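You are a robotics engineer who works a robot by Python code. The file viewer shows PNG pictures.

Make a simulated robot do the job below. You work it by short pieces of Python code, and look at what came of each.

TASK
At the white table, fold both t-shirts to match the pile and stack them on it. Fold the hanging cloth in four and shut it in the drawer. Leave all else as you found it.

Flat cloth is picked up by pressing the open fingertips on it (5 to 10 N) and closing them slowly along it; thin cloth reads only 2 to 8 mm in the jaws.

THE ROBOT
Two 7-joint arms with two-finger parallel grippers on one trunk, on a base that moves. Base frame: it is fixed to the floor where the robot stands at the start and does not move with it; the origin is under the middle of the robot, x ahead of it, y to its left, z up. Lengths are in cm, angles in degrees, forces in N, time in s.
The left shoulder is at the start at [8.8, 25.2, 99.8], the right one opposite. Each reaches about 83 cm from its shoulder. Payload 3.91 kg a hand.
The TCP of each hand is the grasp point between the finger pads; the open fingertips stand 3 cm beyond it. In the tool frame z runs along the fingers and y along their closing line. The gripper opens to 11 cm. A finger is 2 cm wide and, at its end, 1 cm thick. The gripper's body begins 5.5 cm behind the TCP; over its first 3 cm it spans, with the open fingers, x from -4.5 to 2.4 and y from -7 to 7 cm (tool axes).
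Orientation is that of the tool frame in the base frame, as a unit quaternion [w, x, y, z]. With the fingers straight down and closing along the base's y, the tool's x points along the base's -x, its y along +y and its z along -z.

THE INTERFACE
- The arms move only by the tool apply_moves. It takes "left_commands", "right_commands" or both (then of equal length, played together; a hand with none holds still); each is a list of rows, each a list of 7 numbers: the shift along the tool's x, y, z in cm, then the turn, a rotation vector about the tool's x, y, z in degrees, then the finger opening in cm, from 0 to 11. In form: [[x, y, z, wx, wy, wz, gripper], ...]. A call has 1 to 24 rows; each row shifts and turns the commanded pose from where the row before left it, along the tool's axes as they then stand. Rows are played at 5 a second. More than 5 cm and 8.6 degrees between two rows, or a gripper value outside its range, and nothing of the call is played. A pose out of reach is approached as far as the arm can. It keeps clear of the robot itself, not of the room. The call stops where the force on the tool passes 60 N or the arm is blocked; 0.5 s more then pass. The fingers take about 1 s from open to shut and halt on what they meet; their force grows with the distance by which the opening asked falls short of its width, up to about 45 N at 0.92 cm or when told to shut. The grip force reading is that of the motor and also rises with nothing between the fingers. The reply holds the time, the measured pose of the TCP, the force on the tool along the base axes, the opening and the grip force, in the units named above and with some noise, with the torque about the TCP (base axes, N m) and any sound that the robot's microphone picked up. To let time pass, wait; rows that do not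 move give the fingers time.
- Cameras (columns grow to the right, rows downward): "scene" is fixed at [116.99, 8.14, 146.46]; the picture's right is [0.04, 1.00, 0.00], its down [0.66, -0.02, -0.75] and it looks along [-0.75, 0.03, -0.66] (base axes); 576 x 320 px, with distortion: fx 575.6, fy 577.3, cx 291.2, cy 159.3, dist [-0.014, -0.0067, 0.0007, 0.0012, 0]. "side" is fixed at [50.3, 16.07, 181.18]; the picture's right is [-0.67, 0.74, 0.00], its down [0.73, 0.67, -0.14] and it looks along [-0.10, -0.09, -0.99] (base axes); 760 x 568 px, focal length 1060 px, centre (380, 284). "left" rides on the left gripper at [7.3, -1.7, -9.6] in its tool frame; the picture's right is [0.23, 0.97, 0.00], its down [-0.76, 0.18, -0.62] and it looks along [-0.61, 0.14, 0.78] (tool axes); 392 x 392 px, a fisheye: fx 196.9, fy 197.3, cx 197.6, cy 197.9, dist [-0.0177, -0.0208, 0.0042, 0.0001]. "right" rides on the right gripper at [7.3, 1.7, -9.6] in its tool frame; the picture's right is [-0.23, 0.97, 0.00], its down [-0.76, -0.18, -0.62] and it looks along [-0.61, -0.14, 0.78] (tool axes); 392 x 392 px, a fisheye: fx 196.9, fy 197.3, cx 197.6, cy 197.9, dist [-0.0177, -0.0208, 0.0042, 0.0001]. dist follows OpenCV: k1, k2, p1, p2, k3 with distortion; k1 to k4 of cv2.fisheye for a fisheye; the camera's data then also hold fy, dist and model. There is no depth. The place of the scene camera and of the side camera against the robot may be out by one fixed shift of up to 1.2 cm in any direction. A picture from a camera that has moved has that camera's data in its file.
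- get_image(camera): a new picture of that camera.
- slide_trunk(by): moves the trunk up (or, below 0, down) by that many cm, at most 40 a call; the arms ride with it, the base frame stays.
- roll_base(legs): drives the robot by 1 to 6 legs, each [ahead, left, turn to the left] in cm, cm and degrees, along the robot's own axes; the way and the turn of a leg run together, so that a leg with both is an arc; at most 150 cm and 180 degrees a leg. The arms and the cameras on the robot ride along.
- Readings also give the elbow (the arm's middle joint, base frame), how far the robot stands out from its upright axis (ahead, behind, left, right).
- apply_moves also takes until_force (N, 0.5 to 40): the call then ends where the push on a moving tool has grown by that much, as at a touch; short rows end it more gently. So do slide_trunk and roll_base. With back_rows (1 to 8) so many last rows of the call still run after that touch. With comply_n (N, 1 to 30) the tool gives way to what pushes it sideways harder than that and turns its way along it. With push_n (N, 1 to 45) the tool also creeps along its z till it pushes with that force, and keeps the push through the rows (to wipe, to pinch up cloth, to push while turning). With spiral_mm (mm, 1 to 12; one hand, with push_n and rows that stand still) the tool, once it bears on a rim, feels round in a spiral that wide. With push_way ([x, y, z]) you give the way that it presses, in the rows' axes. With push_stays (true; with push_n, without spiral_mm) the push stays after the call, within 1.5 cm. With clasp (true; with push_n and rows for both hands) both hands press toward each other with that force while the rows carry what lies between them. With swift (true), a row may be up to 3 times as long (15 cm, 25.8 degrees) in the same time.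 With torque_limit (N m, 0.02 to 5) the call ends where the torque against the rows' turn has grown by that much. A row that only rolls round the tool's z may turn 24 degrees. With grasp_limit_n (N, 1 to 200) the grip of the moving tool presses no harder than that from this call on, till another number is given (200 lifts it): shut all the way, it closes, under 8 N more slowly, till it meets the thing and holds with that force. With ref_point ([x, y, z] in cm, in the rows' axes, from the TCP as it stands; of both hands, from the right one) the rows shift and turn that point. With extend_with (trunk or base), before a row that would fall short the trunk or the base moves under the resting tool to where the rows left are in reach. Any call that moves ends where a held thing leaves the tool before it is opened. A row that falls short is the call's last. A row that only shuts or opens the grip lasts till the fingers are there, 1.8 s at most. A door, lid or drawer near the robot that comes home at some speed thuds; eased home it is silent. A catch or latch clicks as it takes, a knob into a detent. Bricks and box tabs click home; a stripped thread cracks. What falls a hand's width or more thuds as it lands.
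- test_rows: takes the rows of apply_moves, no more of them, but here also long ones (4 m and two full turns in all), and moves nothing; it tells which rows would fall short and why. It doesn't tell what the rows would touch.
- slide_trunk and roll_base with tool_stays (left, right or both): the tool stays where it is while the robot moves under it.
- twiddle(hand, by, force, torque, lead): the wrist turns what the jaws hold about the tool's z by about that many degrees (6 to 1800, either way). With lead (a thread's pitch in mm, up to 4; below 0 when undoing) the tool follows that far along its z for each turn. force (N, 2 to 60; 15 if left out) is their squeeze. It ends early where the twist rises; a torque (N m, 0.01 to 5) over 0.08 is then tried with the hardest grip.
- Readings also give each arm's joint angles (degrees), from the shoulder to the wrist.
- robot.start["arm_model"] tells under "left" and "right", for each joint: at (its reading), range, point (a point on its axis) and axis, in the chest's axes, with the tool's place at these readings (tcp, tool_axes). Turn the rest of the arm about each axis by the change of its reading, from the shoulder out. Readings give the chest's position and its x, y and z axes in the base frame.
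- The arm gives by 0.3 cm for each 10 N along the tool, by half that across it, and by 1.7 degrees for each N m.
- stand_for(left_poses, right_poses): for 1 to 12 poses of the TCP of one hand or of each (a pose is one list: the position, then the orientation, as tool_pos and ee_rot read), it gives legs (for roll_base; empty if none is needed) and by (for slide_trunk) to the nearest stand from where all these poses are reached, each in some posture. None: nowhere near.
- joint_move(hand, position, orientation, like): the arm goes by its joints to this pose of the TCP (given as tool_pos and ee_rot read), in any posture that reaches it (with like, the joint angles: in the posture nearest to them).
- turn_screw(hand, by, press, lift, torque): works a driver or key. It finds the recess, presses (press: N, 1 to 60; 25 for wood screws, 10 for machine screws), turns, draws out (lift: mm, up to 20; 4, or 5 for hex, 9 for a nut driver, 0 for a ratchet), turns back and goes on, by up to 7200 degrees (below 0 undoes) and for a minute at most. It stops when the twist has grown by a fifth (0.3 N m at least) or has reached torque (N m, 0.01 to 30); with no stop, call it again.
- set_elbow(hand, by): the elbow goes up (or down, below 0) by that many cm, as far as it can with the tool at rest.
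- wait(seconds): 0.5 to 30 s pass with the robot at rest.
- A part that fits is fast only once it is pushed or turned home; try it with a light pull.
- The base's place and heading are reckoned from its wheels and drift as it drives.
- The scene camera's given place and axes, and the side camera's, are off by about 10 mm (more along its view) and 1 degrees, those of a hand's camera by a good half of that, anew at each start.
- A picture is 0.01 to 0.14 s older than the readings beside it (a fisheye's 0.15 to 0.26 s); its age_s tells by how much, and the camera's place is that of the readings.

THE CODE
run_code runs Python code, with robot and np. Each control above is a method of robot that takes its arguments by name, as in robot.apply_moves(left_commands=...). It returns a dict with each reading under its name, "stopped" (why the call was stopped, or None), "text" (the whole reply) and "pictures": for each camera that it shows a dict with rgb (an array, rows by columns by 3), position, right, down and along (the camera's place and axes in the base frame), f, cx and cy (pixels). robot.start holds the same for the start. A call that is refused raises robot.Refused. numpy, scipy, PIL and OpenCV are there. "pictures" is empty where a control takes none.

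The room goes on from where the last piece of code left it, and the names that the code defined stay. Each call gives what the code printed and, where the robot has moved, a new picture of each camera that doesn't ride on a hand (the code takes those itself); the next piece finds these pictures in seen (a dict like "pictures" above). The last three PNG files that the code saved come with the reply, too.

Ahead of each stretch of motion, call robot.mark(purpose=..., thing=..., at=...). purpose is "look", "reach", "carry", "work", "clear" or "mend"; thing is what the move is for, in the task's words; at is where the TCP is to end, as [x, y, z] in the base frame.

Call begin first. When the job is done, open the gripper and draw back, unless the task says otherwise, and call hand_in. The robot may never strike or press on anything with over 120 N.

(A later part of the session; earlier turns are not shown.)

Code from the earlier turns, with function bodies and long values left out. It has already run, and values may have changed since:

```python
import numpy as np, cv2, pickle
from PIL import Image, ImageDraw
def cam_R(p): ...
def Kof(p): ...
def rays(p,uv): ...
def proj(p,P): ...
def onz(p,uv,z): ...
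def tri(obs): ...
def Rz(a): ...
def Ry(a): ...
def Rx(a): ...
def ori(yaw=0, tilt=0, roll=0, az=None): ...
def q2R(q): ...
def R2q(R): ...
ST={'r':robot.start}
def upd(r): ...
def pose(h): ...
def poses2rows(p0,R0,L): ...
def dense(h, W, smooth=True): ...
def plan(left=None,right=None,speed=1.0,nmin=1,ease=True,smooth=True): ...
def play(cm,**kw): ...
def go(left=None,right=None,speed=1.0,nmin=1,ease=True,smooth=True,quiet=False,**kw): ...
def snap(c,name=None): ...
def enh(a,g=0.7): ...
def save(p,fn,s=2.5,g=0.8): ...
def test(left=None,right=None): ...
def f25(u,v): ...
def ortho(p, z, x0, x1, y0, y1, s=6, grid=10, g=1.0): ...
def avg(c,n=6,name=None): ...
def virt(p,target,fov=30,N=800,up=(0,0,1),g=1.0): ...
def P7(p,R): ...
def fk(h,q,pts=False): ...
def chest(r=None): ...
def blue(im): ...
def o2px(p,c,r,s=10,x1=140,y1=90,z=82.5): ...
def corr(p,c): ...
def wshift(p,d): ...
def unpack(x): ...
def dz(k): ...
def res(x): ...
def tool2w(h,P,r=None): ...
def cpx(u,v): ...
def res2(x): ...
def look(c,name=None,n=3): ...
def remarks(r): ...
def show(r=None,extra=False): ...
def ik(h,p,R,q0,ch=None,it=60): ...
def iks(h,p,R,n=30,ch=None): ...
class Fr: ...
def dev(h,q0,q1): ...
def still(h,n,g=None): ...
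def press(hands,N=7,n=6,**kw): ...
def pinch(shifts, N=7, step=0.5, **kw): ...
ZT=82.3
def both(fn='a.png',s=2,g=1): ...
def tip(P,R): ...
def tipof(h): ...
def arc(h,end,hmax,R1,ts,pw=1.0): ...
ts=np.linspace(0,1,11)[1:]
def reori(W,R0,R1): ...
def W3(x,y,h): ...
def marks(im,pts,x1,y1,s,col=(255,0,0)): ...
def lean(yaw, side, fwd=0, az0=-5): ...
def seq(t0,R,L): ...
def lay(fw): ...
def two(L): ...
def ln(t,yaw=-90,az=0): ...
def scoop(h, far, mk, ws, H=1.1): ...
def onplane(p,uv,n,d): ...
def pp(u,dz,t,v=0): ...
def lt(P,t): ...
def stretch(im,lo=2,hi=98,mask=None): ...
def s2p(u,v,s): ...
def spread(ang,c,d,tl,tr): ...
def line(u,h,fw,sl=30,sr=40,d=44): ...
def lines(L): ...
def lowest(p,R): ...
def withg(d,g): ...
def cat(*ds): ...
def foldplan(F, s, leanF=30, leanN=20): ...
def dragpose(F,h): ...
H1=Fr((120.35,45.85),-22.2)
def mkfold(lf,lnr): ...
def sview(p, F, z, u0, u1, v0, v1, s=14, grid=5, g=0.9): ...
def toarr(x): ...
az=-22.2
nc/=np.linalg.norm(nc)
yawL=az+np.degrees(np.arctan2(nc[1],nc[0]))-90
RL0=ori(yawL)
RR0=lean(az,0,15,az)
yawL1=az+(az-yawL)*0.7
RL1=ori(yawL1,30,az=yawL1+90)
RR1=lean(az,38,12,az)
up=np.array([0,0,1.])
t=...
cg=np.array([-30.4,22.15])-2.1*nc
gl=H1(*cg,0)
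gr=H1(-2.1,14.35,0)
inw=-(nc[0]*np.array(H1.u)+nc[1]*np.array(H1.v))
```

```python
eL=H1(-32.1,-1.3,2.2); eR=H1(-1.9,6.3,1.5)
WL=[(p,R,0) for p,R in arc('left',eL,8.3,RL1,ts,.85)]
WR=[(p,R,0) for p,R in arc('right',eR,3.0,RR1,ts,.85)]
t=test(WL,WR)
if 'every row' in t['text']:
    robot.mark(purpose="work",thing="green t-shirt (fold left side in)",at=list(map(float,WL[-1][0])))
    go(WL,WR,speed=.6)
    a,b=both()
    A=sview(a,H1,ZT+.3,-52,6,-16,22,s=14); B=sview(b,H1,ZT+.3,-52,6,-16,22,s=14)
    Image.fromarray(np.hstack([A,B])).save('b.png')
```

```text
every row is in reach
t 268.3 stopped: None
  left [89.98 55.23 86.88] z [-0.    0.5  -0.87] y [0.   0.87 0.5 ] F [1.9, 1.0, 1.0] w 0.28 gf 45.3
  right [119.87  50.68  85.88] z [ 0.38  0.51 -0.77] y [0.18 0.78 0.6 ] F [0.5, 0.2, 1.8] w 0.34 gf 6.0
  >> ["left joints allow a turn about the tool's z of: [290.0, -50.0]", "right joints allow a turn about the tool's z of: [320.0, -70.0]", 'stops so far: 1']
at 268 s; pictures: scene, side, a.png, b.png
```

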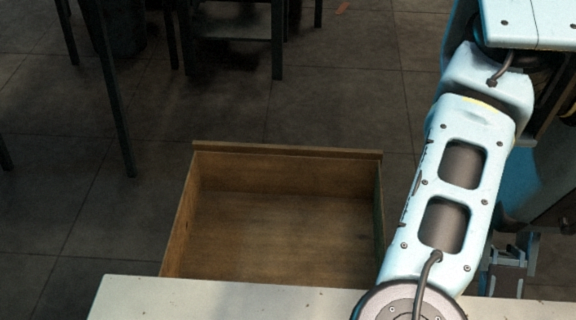

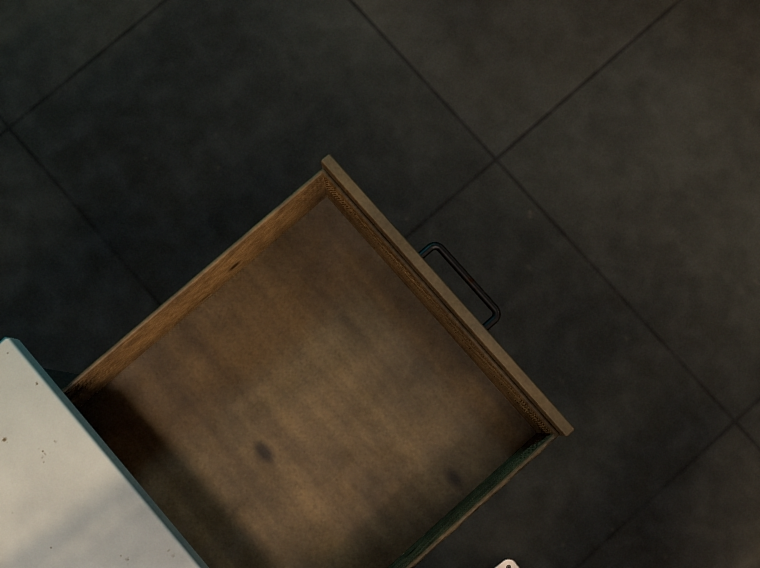

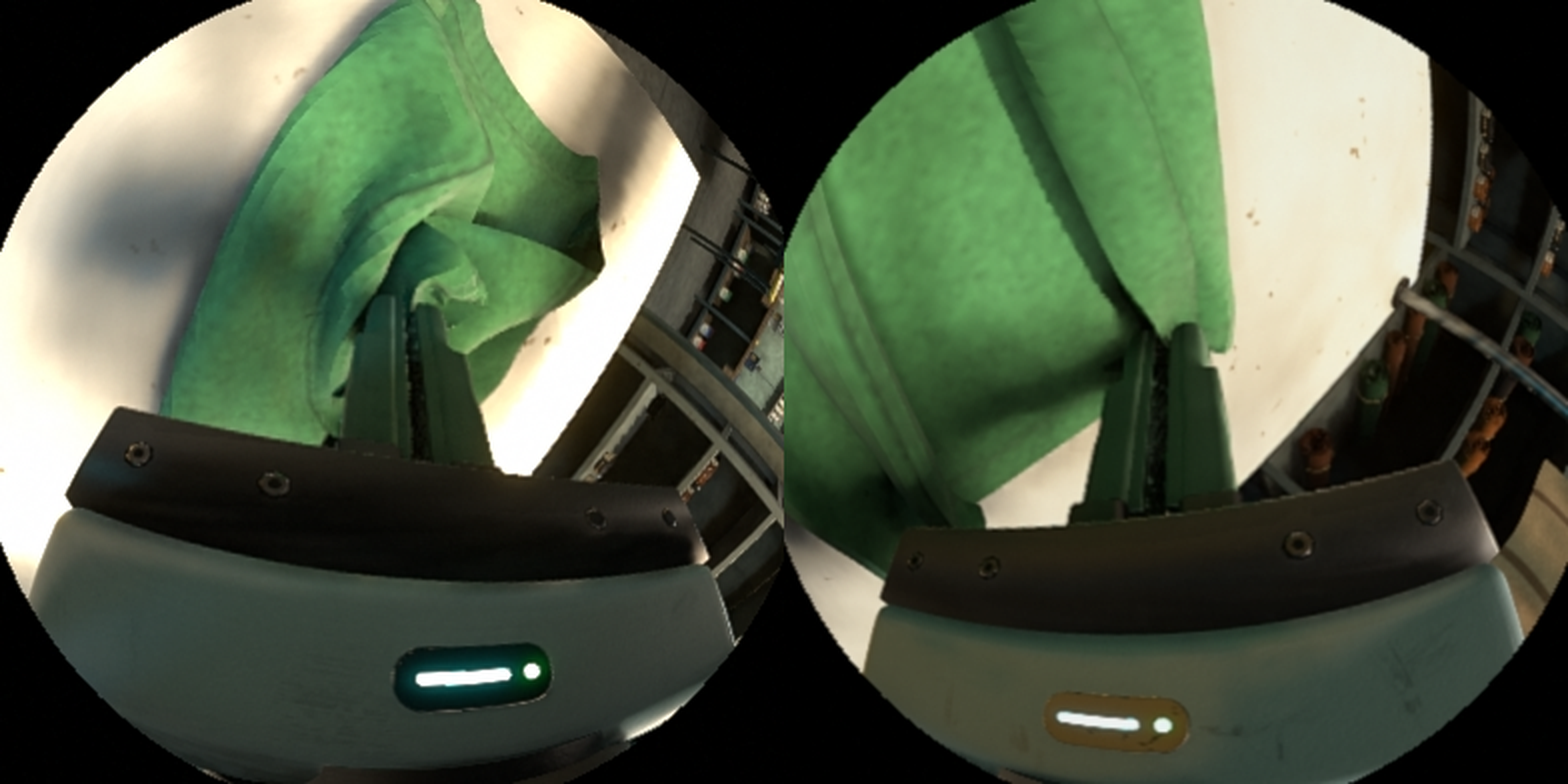

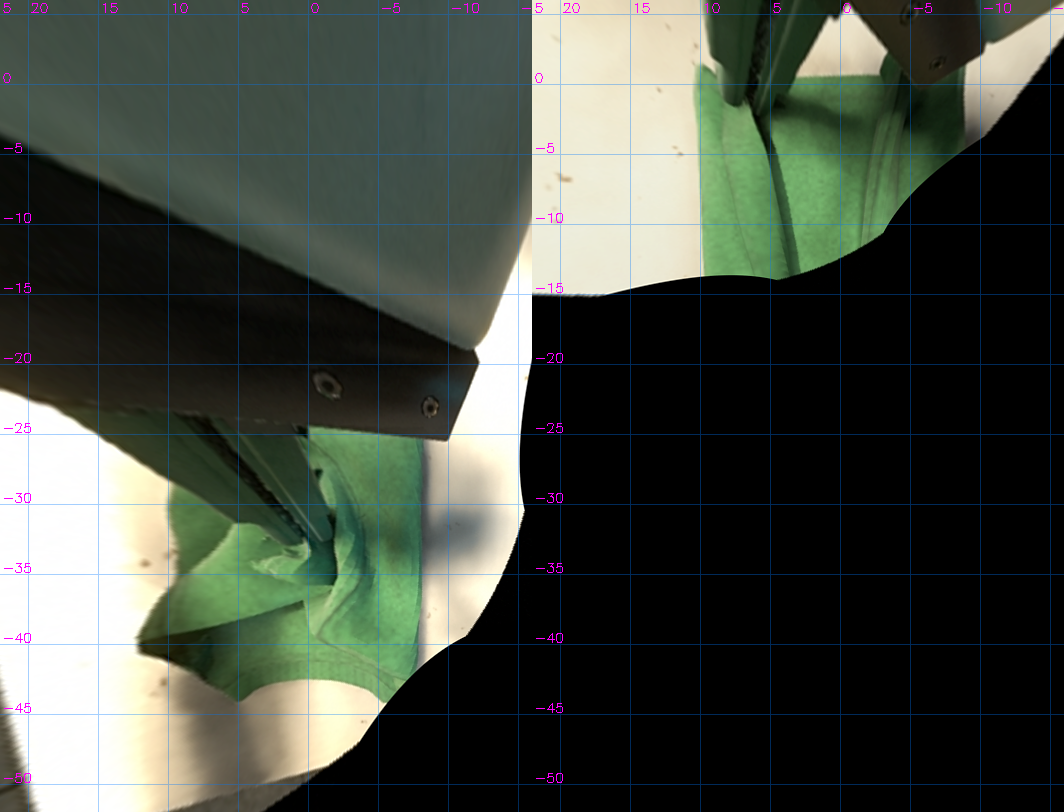

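```python
a=look('left','gL3',5); b=look('right','gR3',5)
im,c1=virt(a,H1(-37,4,1),fov=70,N=800,up=H1.u)
im2,c2=virt(b,H1(-5,6,1),fov=70,N=800,up=H1.u)
Image.fromarray(np.hstack([im,im2])).save('b.png')
print(H1.inv(a['position']),a['position'][2]-ZT,H1.inv(b['position']),b['position'][2]-ZT)
```

```text
[-35.52 -11.05] 11.966622938891192 [-11.1    0.48] 10.254059317757978
at 268 s; pictures: b.png
```

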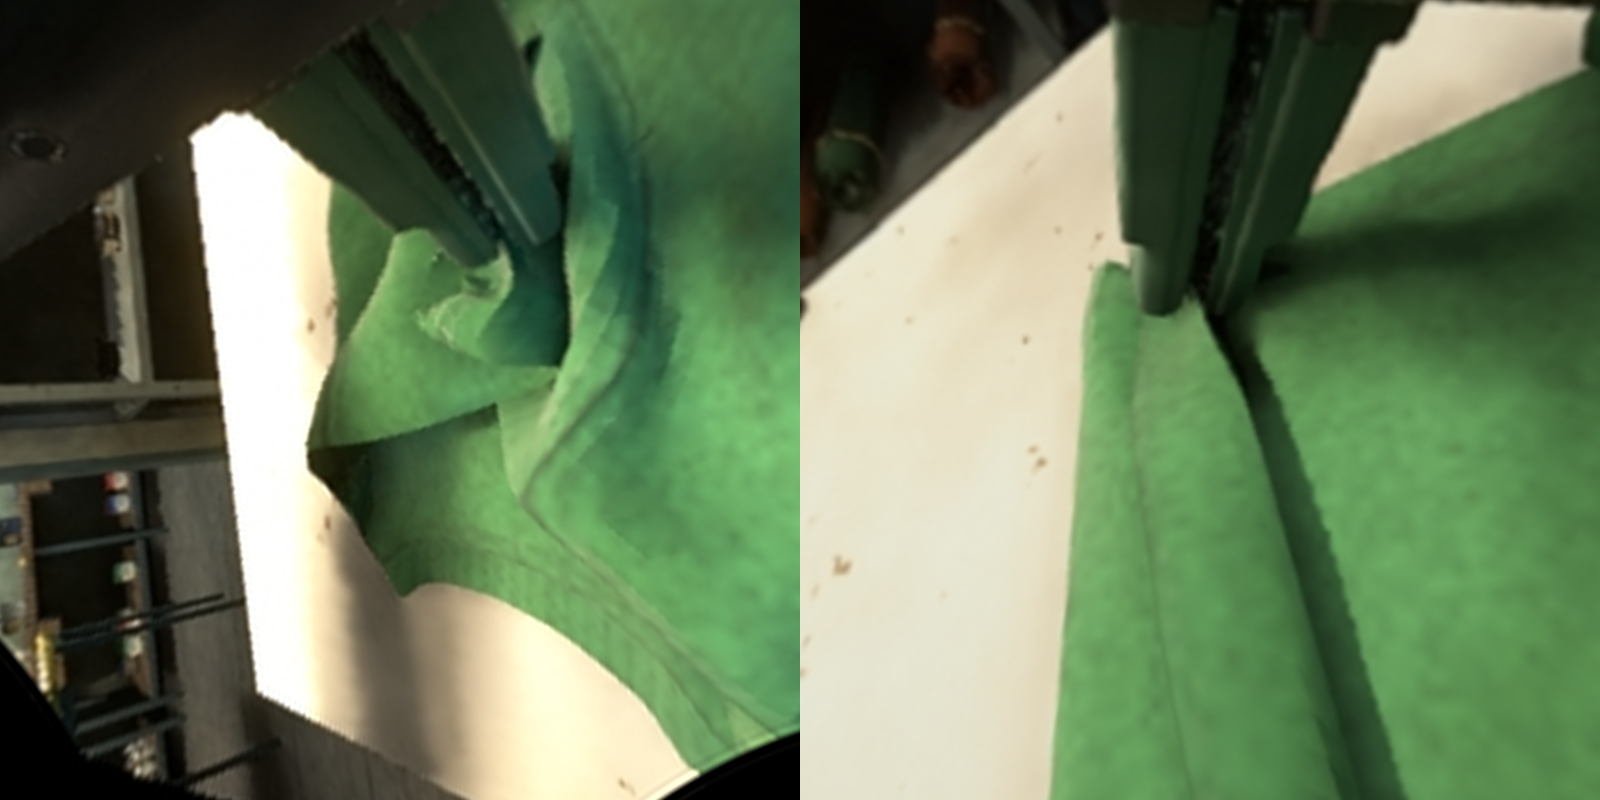

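```python
RRa=lean(az,22,12,az); RLa=ori(yawL1,22,az=yawL1+90)
RU=ori(-30)
WR=[(tip(H1(-1.9,5.2,1.5),RR1),RR1,0),(tip(H1(-1.9,4.4,1.65),lean(az,30,12,az)),lean(az,30,12,az),2.2),(tip(H1(-1.9,1.2,1.6),RRa),RRa,2.2),(tip(H1(-2.2,0.2,5),RRa),RRa,2.4)]
WL=[(tip(H1(-32.0,-1.7,2.4),RL1),RL1,0),(tip(H1(-31.8,-2.2,3.0),RL1),RL1,2.2),(tip(H1(-31,-4.5,3.5),RLa),RLa,2.2),(tip(H1(-30.5,-5.5,7),RLa),RLa,2.4)]
robot.mark(purpose="clear",thing="green t-shirt (let go of left flap)",at=list(map(float,WR[-1][0])))
go(WL[:1],WR[:1],nmin=2,quiet=True)
go(WL[1:2],WR[1:2],nmin=4,ease=False,quiet=True)
RLb=ori(-30); RRb=lean(az,0,0,az)
WL2=WL[2:]+[(tip(H1(-24,2,18),RLb),RLb,3.6)]; WR2=WR[2:]+[(tip(H1(-6,-4,17),RRb),RRb,3.6)]
t=test(WL2,WR2)
if 'every row' in t['text']:
    go(WL2[:2],WR2[:2],speed=.4,quiet=True); go(WL2[2:],WR2[2:])
    a=look('left','gL4',4); b=look('right','gR4',4)
    A=sview(a,H1,ZT+.8,-50,6,-16,16,s=16); B=sview(b,H1,ZT+.8,-50,6,-16,16,s=16)
    Image.fromarray(np.hstack([A,B])).save('b.png'); both()
```

```text
every row is in reach
t 273.8 stopped: None
  left [ 98.82  56.76 103.33] z [ 0.01 -0.   -1.  ] y [0.5  0.86 0.  ] F [0.8, 0.2, -0.3] w 3.5 gf 0.0
  right [113.26  44.4  102.37] z [-0. -0. -1.] y [ 0.37  0.93 -0.  ] F [-0.1, -0.2, -0.1] w 3.44 gf 0.1
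  >> ["left joints allow a turn about the tool's z of: [240.0, -100.0]", "right joints allow a turn about the tool's z of: [290.0, -70.0]", 'stops so far: 1']
at 274 s; pictures: scene, side, b.png, a.png
```

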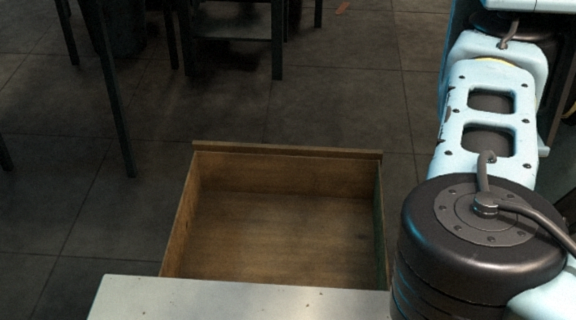

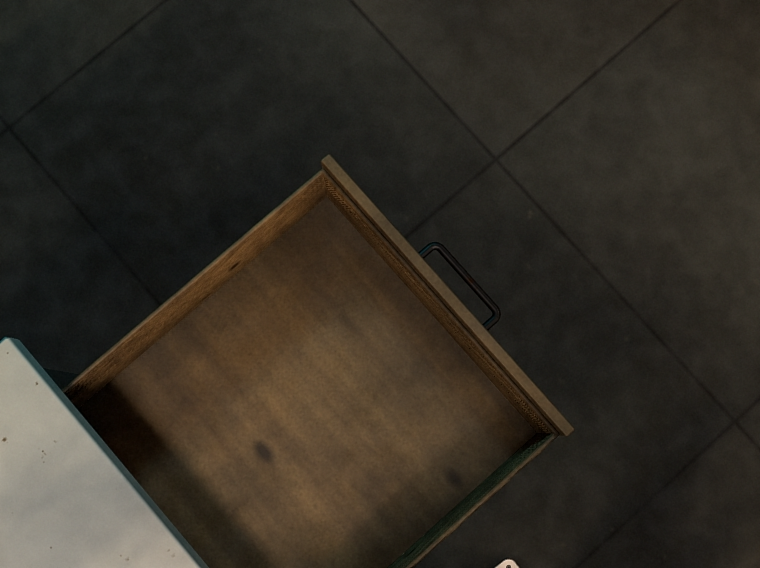

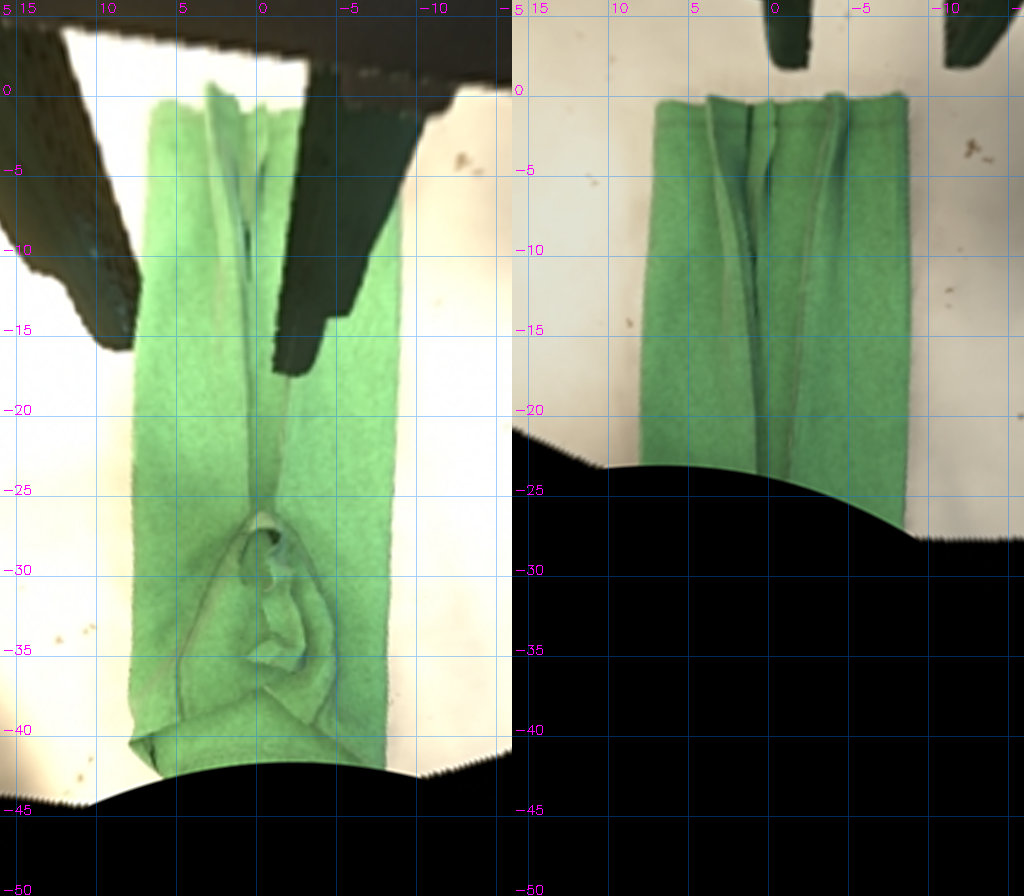

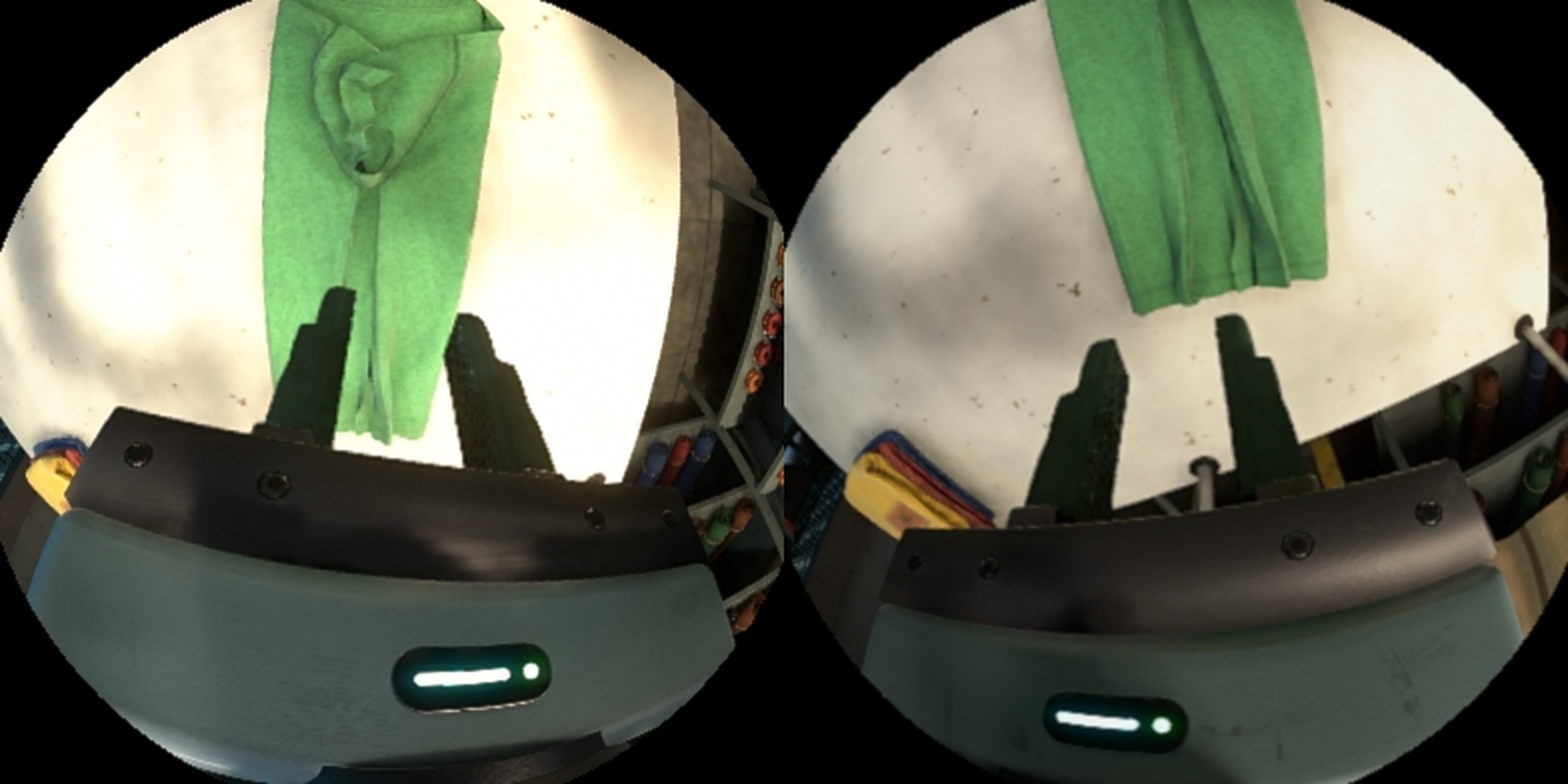

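```python
yh=az-90
def RHL(fw=0,s=11): return lean(yh,-s,fw,az)
def RHR(fw=0,s=11): return lean(yh,s,fw,az)
vl,vr=5.0,-6.3
WL=[(tip(H1(-12,10,15),lean(-72,-8,0,az)),lean(-72,-8,0,az),3.6),(tip(H1(-2.8,vl,4.5),RHL()),RHL(),3.6)]
WR=[(tip(H1(-4,-8,13),lean(-68,8,0,az)),lean(-68,8,0,az),3.6),(tip(H1(-2.8,vr,4.5),RHR()),RHR(),3.6)]
ext=lambda v,Rf:[(tip(H1(-2.8,v,0),Rf()),Rf(),3.6),(tip(H1(-13,v,13.5),Rf(8)),Rf(8),0)]
t=test(WL+ext(vl,RHL),WR+ext(vr,RHR))
if 'every row' in t['text']:
    robot.mark(purpose="reach",thing="green t-shirt (hem)",at=list(map(float,tip(H1(-2.8,vr,0),RHR()))))
    go(WL,WR)
    a=look('left','gL5',3); b=look('right','gR5',3)
    A=sview(a,H1,ZT+.6,-16,6,-12,12,s=30,grid=2); B=sview(b,H1,ZT+.6,-16,6,-12,12,s=30,grid=2)
    Image.fromarray(np.hstack([A,B])).save('b.png'); both()
```

```text
every row is in reach
t 276.7 stopped: None
  left [119.89  52.07  89.69] z [-0.07 -0.17 -0.98] y [ 0.93 -0.37 -0.  ] F [0.6, -0.1, -0.4] w 3.5 gf 0.0
  right [115.26  40.64  89.68] z [ 0.07  0.18 -0.98] y [ 0.92 -0.38 -0.  ] F [0.2, -0.4, 0.3] w 3.44 gf 0.1
  >> ["left joints allow a turn about the tool's z of: [110.0, -220.0]", "right joints allow a turn about the tool's z of: [180.0, -150.0]", 'stops so far: 1']
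at 277 s; pictures: scene, side, b.png, a.png
```

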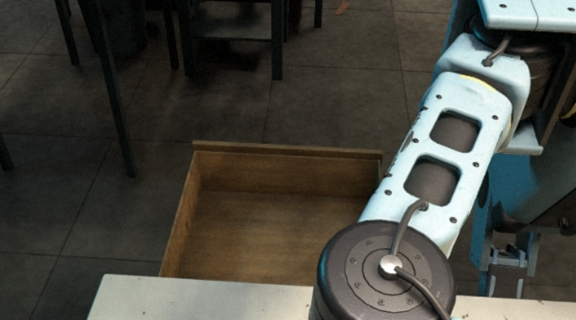

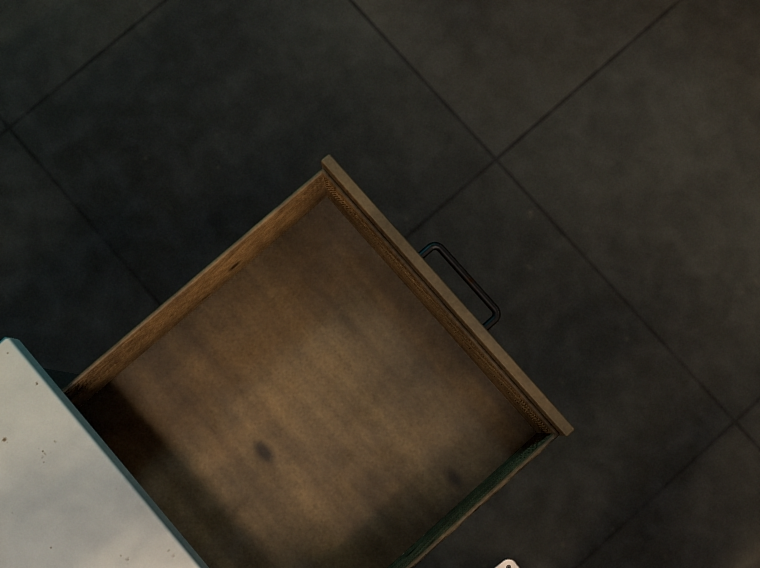

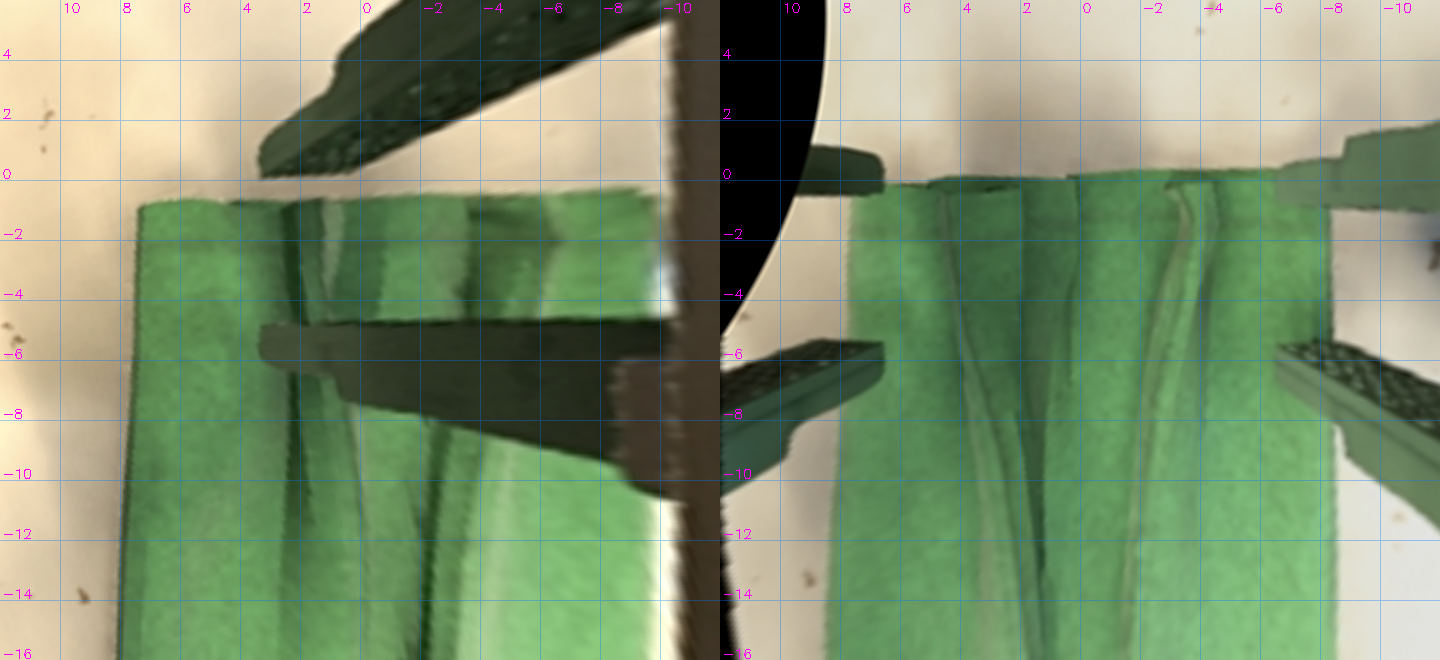

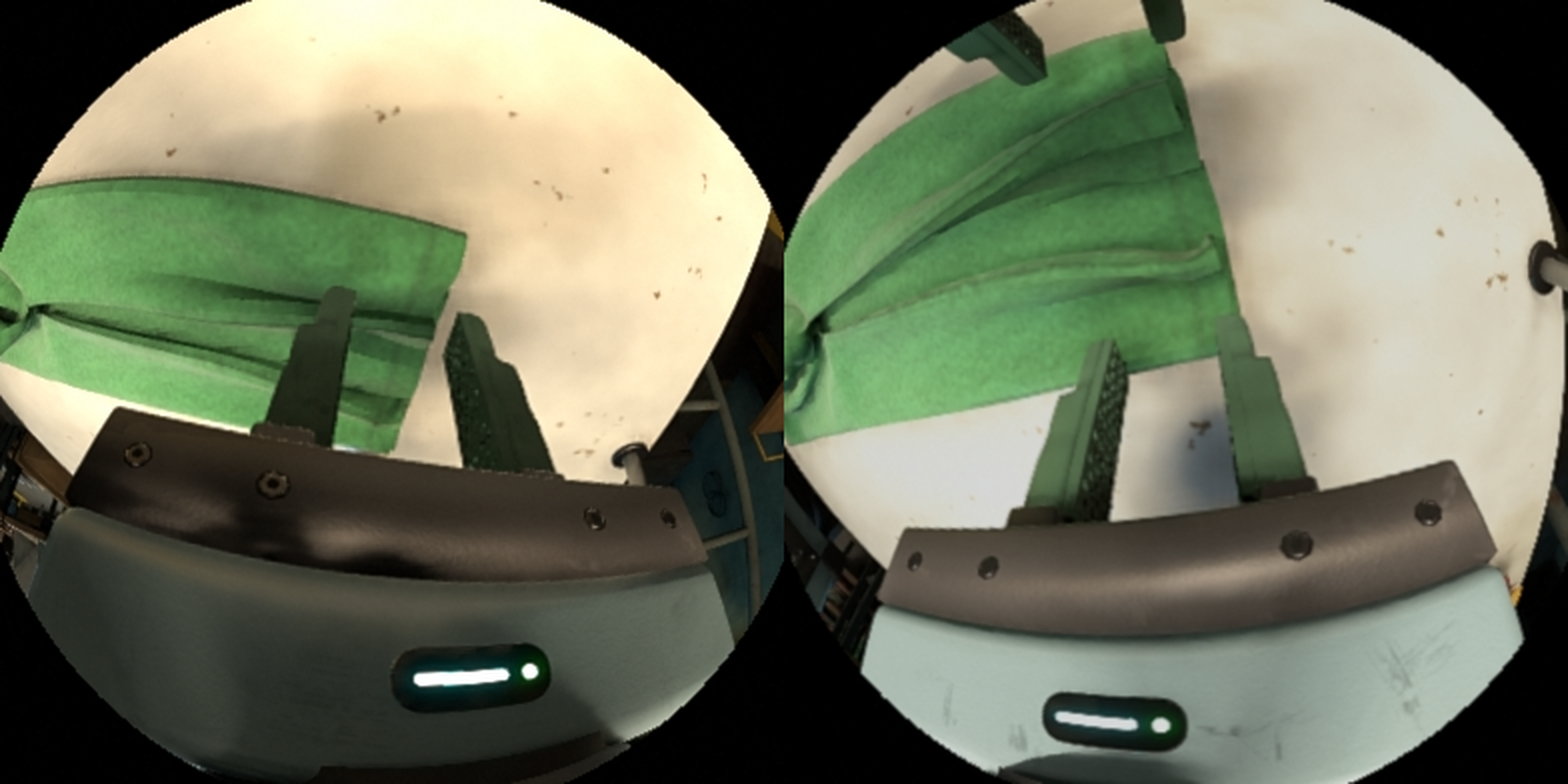

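```python
vl,vr=5.3,-6.2
go(left=[(tip(H1(-3.05,vl,1.2),RHL()),RHL(),3.6)],right=[(tip(H1(-2.1,vr,1.3),RHR()),RHR(),3.6)],nmin=2,quiet=True)
press(['left','right'],8,7)
pinch({'left':-1.4*np.array(H1.u),'right':-1.4*np.array(H1.u)},8)
print(H1.inv(tipof('left')),H1.inv(tipof('right')))
both()
```

```text
t 279.2 stopped: None
  left [119.62  52.16  85.37] z [-0.07 -0.18 -0.98] y [ 0.92 -0.38 -0.  ] F [1.4, 0.9, 7.4] w 3.5 gf 0.2
  right [115.87  40.49  85.8 ] z [ 0.08  0.17 -0.98] y [ 0.93 -0.37  0.01] F [-0.9, -2.1, 8.4] w 3.44 gf 0.1
  >> ["left joints allow a turn about the tool's z of: [110.0, -230.0]", "right joints allow a turn about the tool's z of: [190.0, -150.0]", 'stops so far: 1']
t 281.7 stopped: None
  left [118.35  52.64  85.37] z [-0.07 -0.19 -0.98] y [ 0.92 -0.38  0.01] F [3.1, -0.7, 7.6] w 0.22 gf 45.1
  right [114.77  41.03  85.75] z [ 0.08  0.17 -0.98] y [ 0.93 -0.38  0.01] F [2.5, -0.8, 9.0] w 0.28 gf 6.0
  >> ["left joints allow a turn about the tool's z of: [120.0, -220.0]", "right joints allow a turn about the tool's z of: [190.0, -150.0]", 'stops so far: 1']
[-4.39  4.94] [-3.31 -5.99]
at 282 s; pictures: scene, side, a.png
```

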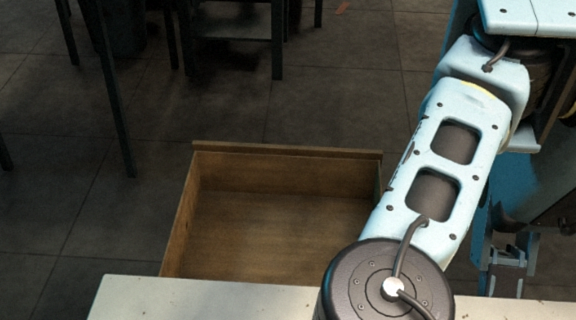

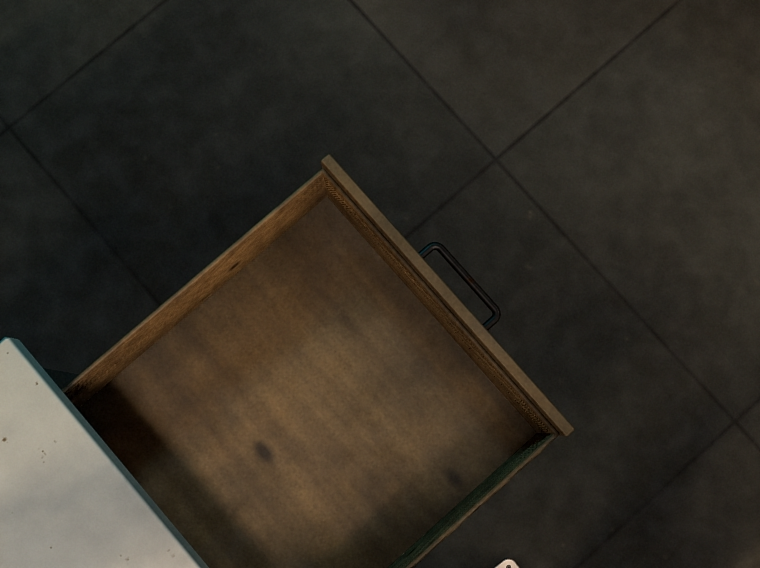

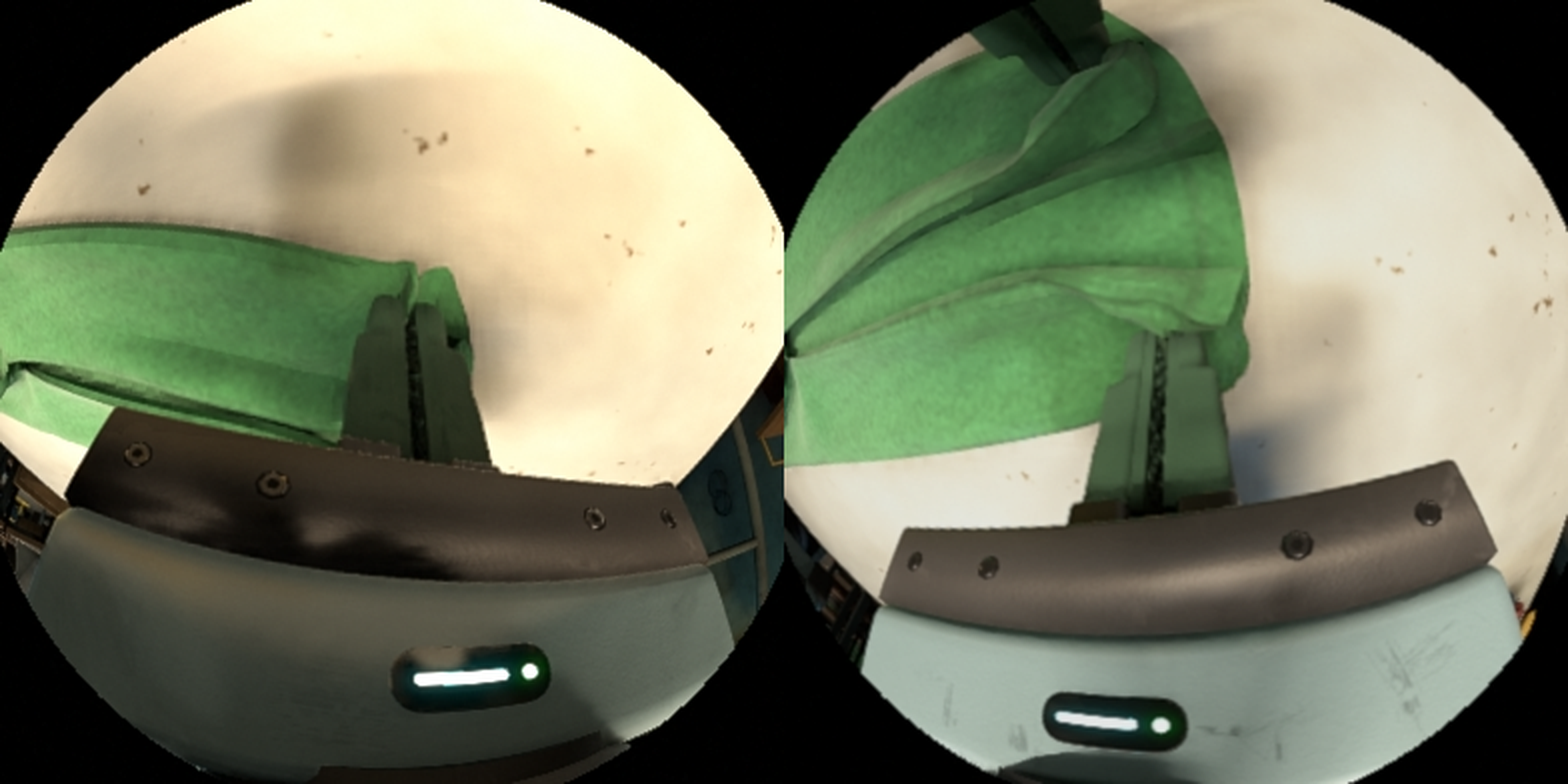

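```python
ul,ur=-4.4,-3.35; vl,vr=5.0,-6.1
def HF(du,h,fw,g=0,dv=0): 
    return (tip(H1(ul+du,vl+dv,h),RHL(fw)),RHL(fw),g),(tip(H1(ur+du,vr-dv,h+.2),RHR(fw)),RHR(fw),g)
def two(L): return [x[0] for x in L],[x[1] for x in L]
robot.mark(purpose="work",thing="green t-shirt (fold hem over to the collar)",at=list(map(float,HF(-35,3,30)[1][0])))
go(*two([HF(-.8,2.5,0),HF(-3,6.5,3)]),speed=.5)
a,b=both()
```

```text
t 283.0 stopped: None
  left [115.52  53.85  91.4 ] z [-0.03 -0.19 -0.98] y [ 0.93 -0.38  0.04] F [0.9, -0.1, 0.0] w 0.22 gf 44.9
  right [111.75  42.12  91.59] z [ 0.11  0.16 -0.98] y [ 0.93 -0.38  0.04] F [0.3, -0.2, 0.2] w 0.25 gf 5.8
  >> ["left joints allow a turn about the tool's z of: [130.0, -210.0]", "right joints allow a turn about the tool's z of: [180.0, -160.0]", 'stops so far: 1']
at 283 s; pictures: scene, side, a.png
```

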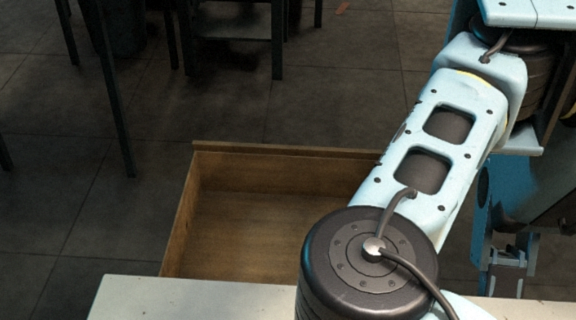

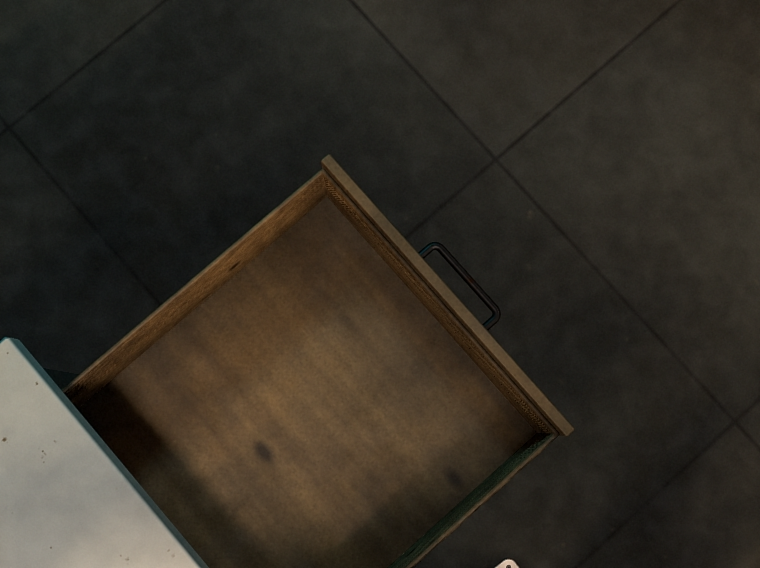

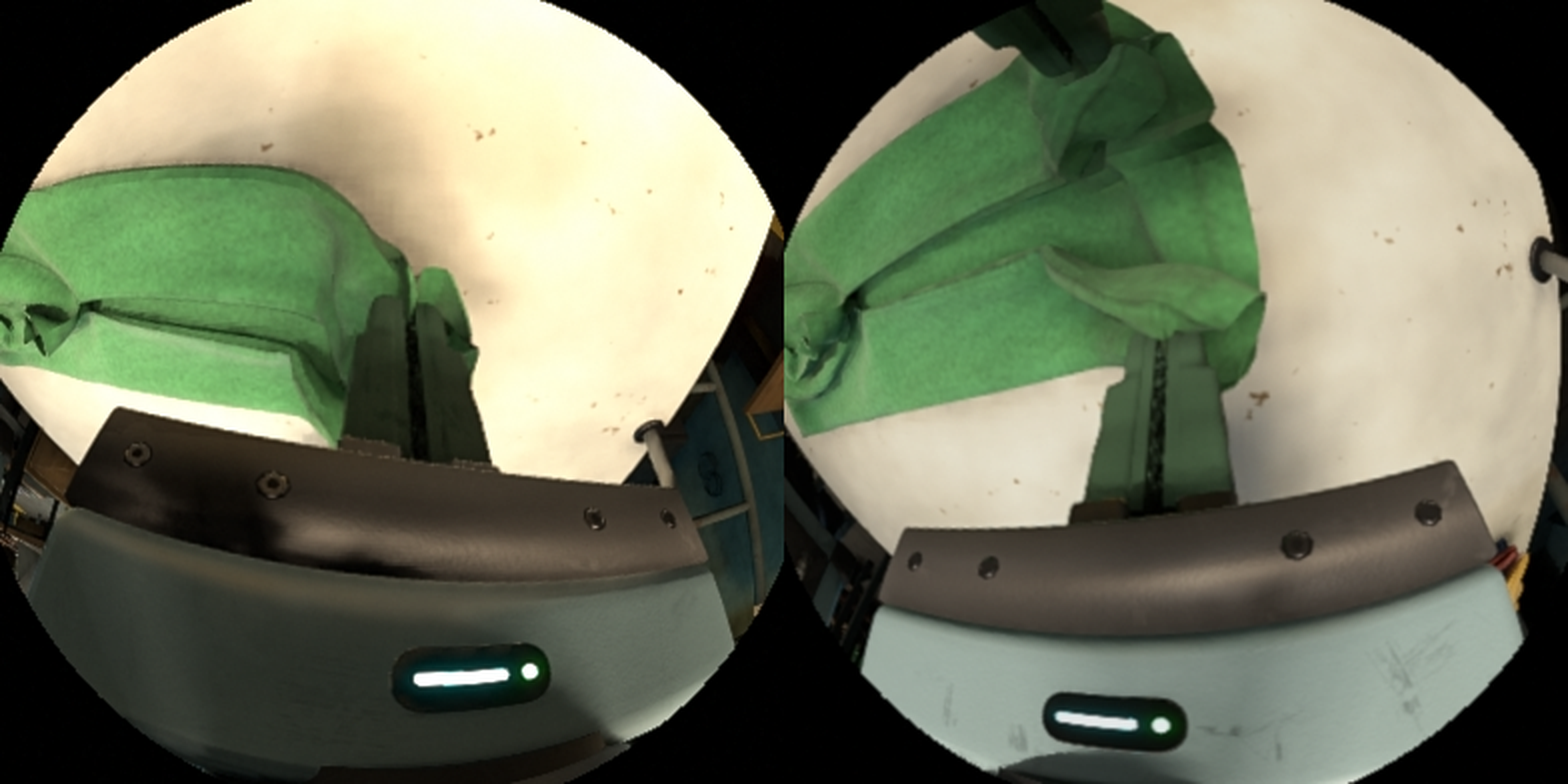

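```python
W=two([HF(-6,10.5,6),HF(-9.5,13.5,10)])
go(*W,speed=.6,quiet=True)
hd=ST['r']['robot x, y, heading'][2] if 'robot x, y, heading' in ST['r'] else -6.0
d=Rz(-hd)@(-16.5*np.array(H1.u)); print(hd,d)
r=upd(robot.roll_base(legs=[[float(d[0]),float(d[1]),0]])); show(r,True)
print(H1.inv(tipof('left')),H1.inv(tipof('right')))
a,b=both()
A=sview(a,H1,ZT+.6,-52,-10,-14,14,s=20,grid=5); B=sview(b,H1,ZT+.6,-52,-10,-14,14,s=20,grid=5)
Image.fromarray(np.hstack([A,B])).save('b.png')
```

```text
-6.0 [-15.84   4.6    0.  ]
t 286.3 stopped: None
  left [93.68 62.95 98.71] z [ 0.09 -0.24 -0.97] y [ 0.91 -0.36  0.18] F [0.5, 0.1, 0.1] w 0.22 gf 45.0
     J [114.1, 26.3, -82.3, 105.8, 85.7, -82.8, -27.4] elb [86.4, 97.59, 113.3]
  right [90.08 51.14 98.88] z [ 0.23  0.12 -0.97] y [ 0.91 -0.37  0.18] F [0.0, -0.1, 0.3] w 0.25 gf 5.9
     J [121.2, 34.2, -90.1, 118.1, -97.1, 81.0, 9.8] elb [76.4, 19.4, 116.71]
  base [45.38, 64.33, -5.7] chest [49.83, 63.84, 115.06] trunk [-40.5, 11.0] out [54.0, 29.0, 44.0, 48.0]
  >> ['stops so far: 1']
[-30.63   5.2 ] [-29.51  -5.95]
at 286 s; pictures: scene, side, a.png, b.png
```

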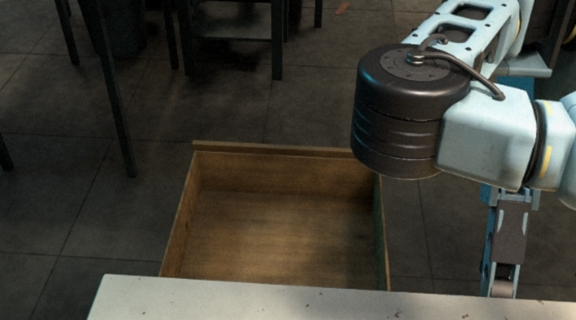

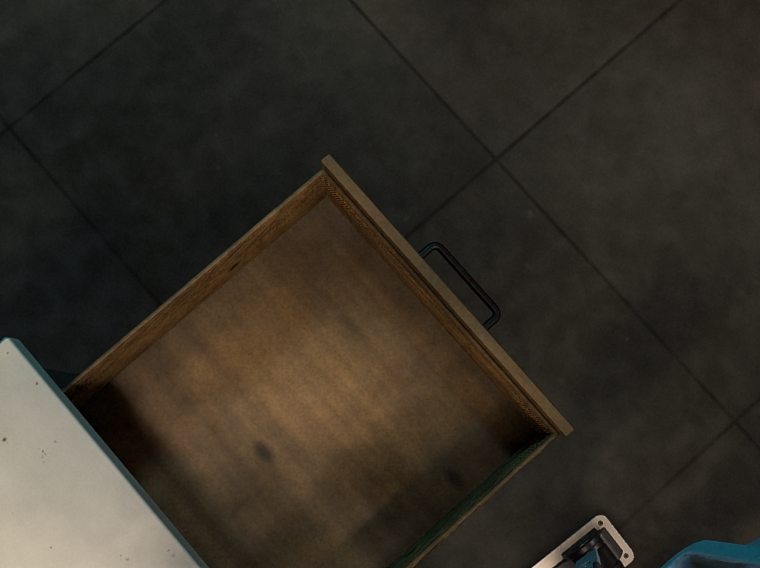

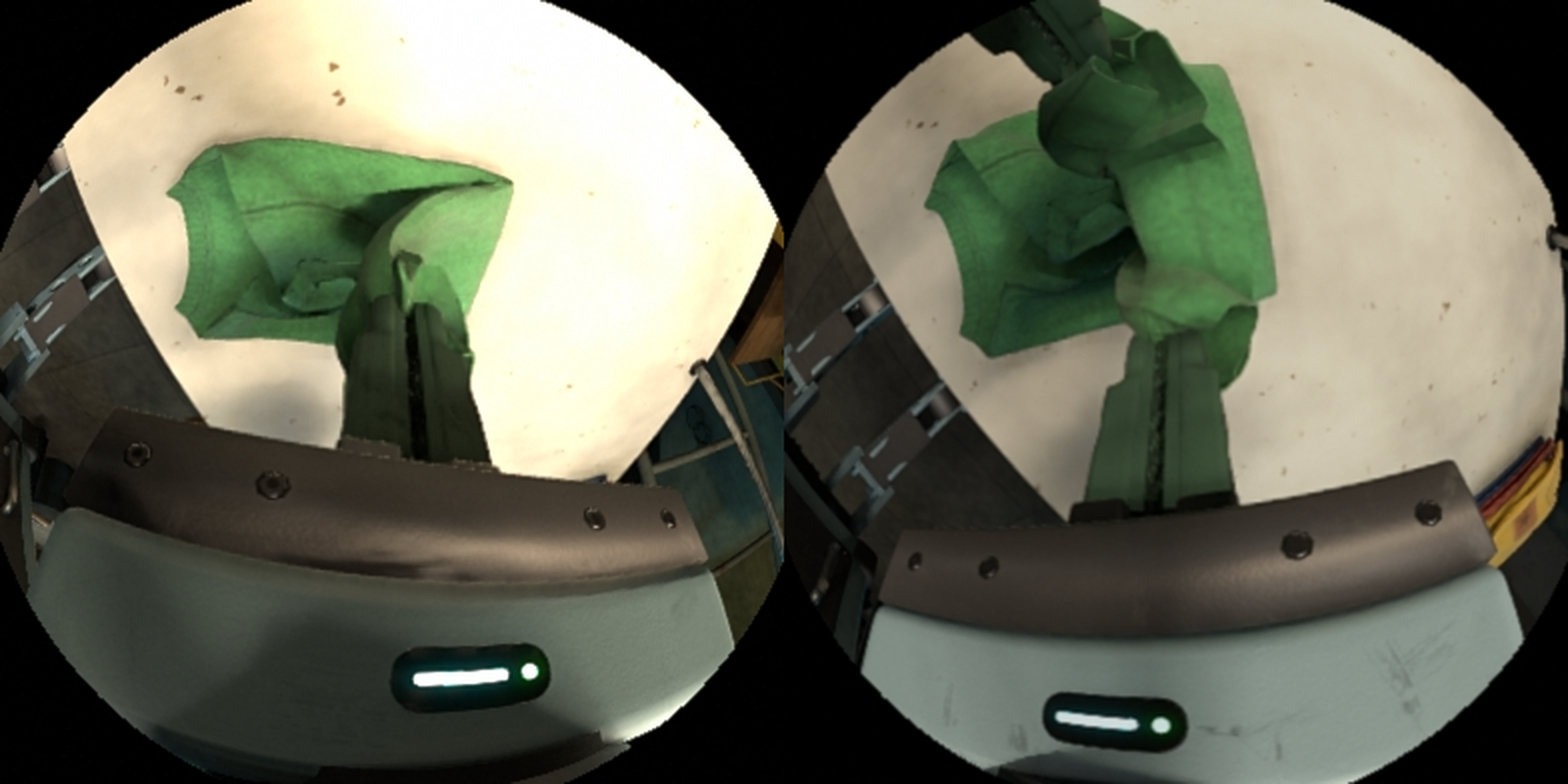

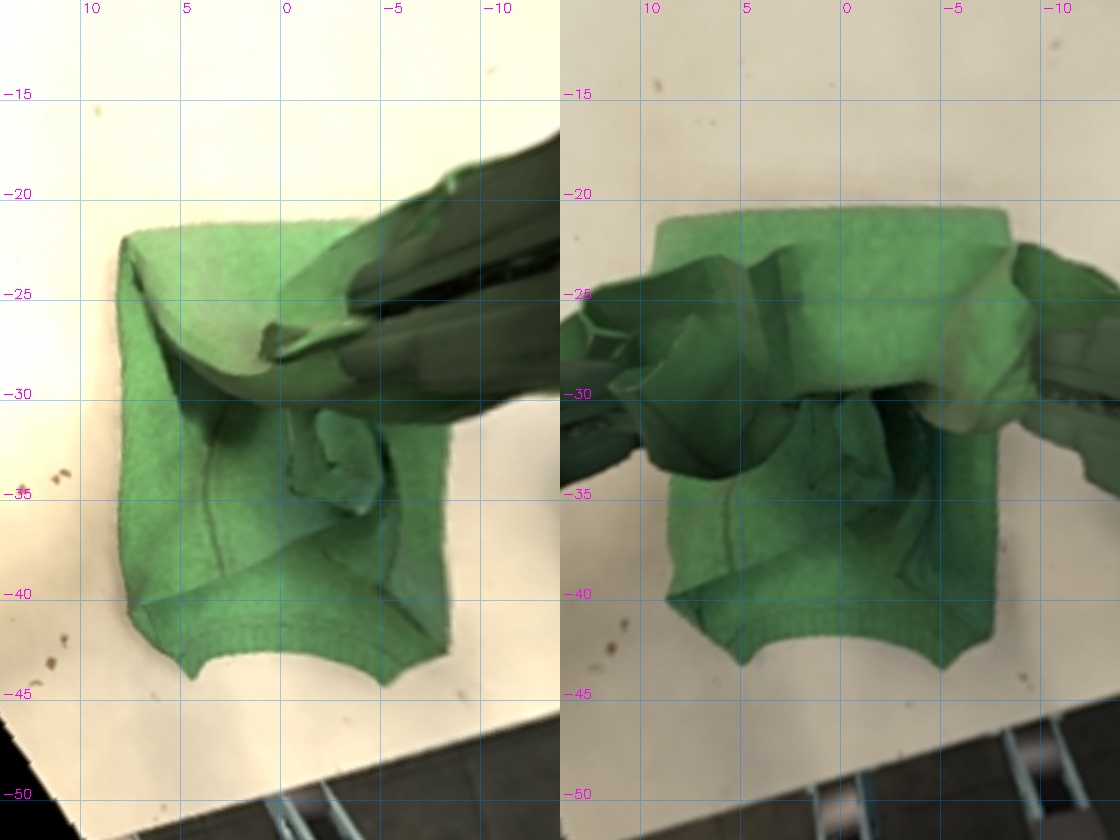

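```python
vl,vr=5.2,-6.0
W=two([HF(-30,10.5,15),HF(-33,6.8,20),HF(-34.5,3.4,24)])
t=test(*W)
if 'every row' in t['text']:
    go(*W,speed=.5)
    print(H1.inv(tipof('left')),H1.inv(tipof('right')))
    a,b=both()
    A=sview(a,H1,ZT+1.2,-52,-10,-14,14,s=20,grid=5); B=sview(b,H1,ZT+1.2,-52,-10,-14,14,s=20,grid=5)
    Image.fromarray(np.hstack([A,B])).save('b.png')
```

```text
every row is in reach
t 288.2 stopped: None
  left [85.41 66.34 88.41] z [ 0.3  -0.33 -0.9 ] y [ 0.85 -0.34  0.4 ] F [0.9, -0.3, 0.1] w 0.22 gf 44.8
  right [81.77 54.59 88.54] z [ 0.44  0.02 -0.9 ] y [ 0.84 -0.35  0.41] F [-0.5, -0.1, 0.8] w 0.25 gf 6.2
  >> ["left joints allow a turn about the tool's z of: [210.0, -230.0]", "right joints allow a turn about the tool's z of: [160.0, -240.0]", 'stops so far: 1']
[-38.9   5.2] [-37.82  -5.93]
at 289 s; pictures: scene, side, a.png, b.png
```

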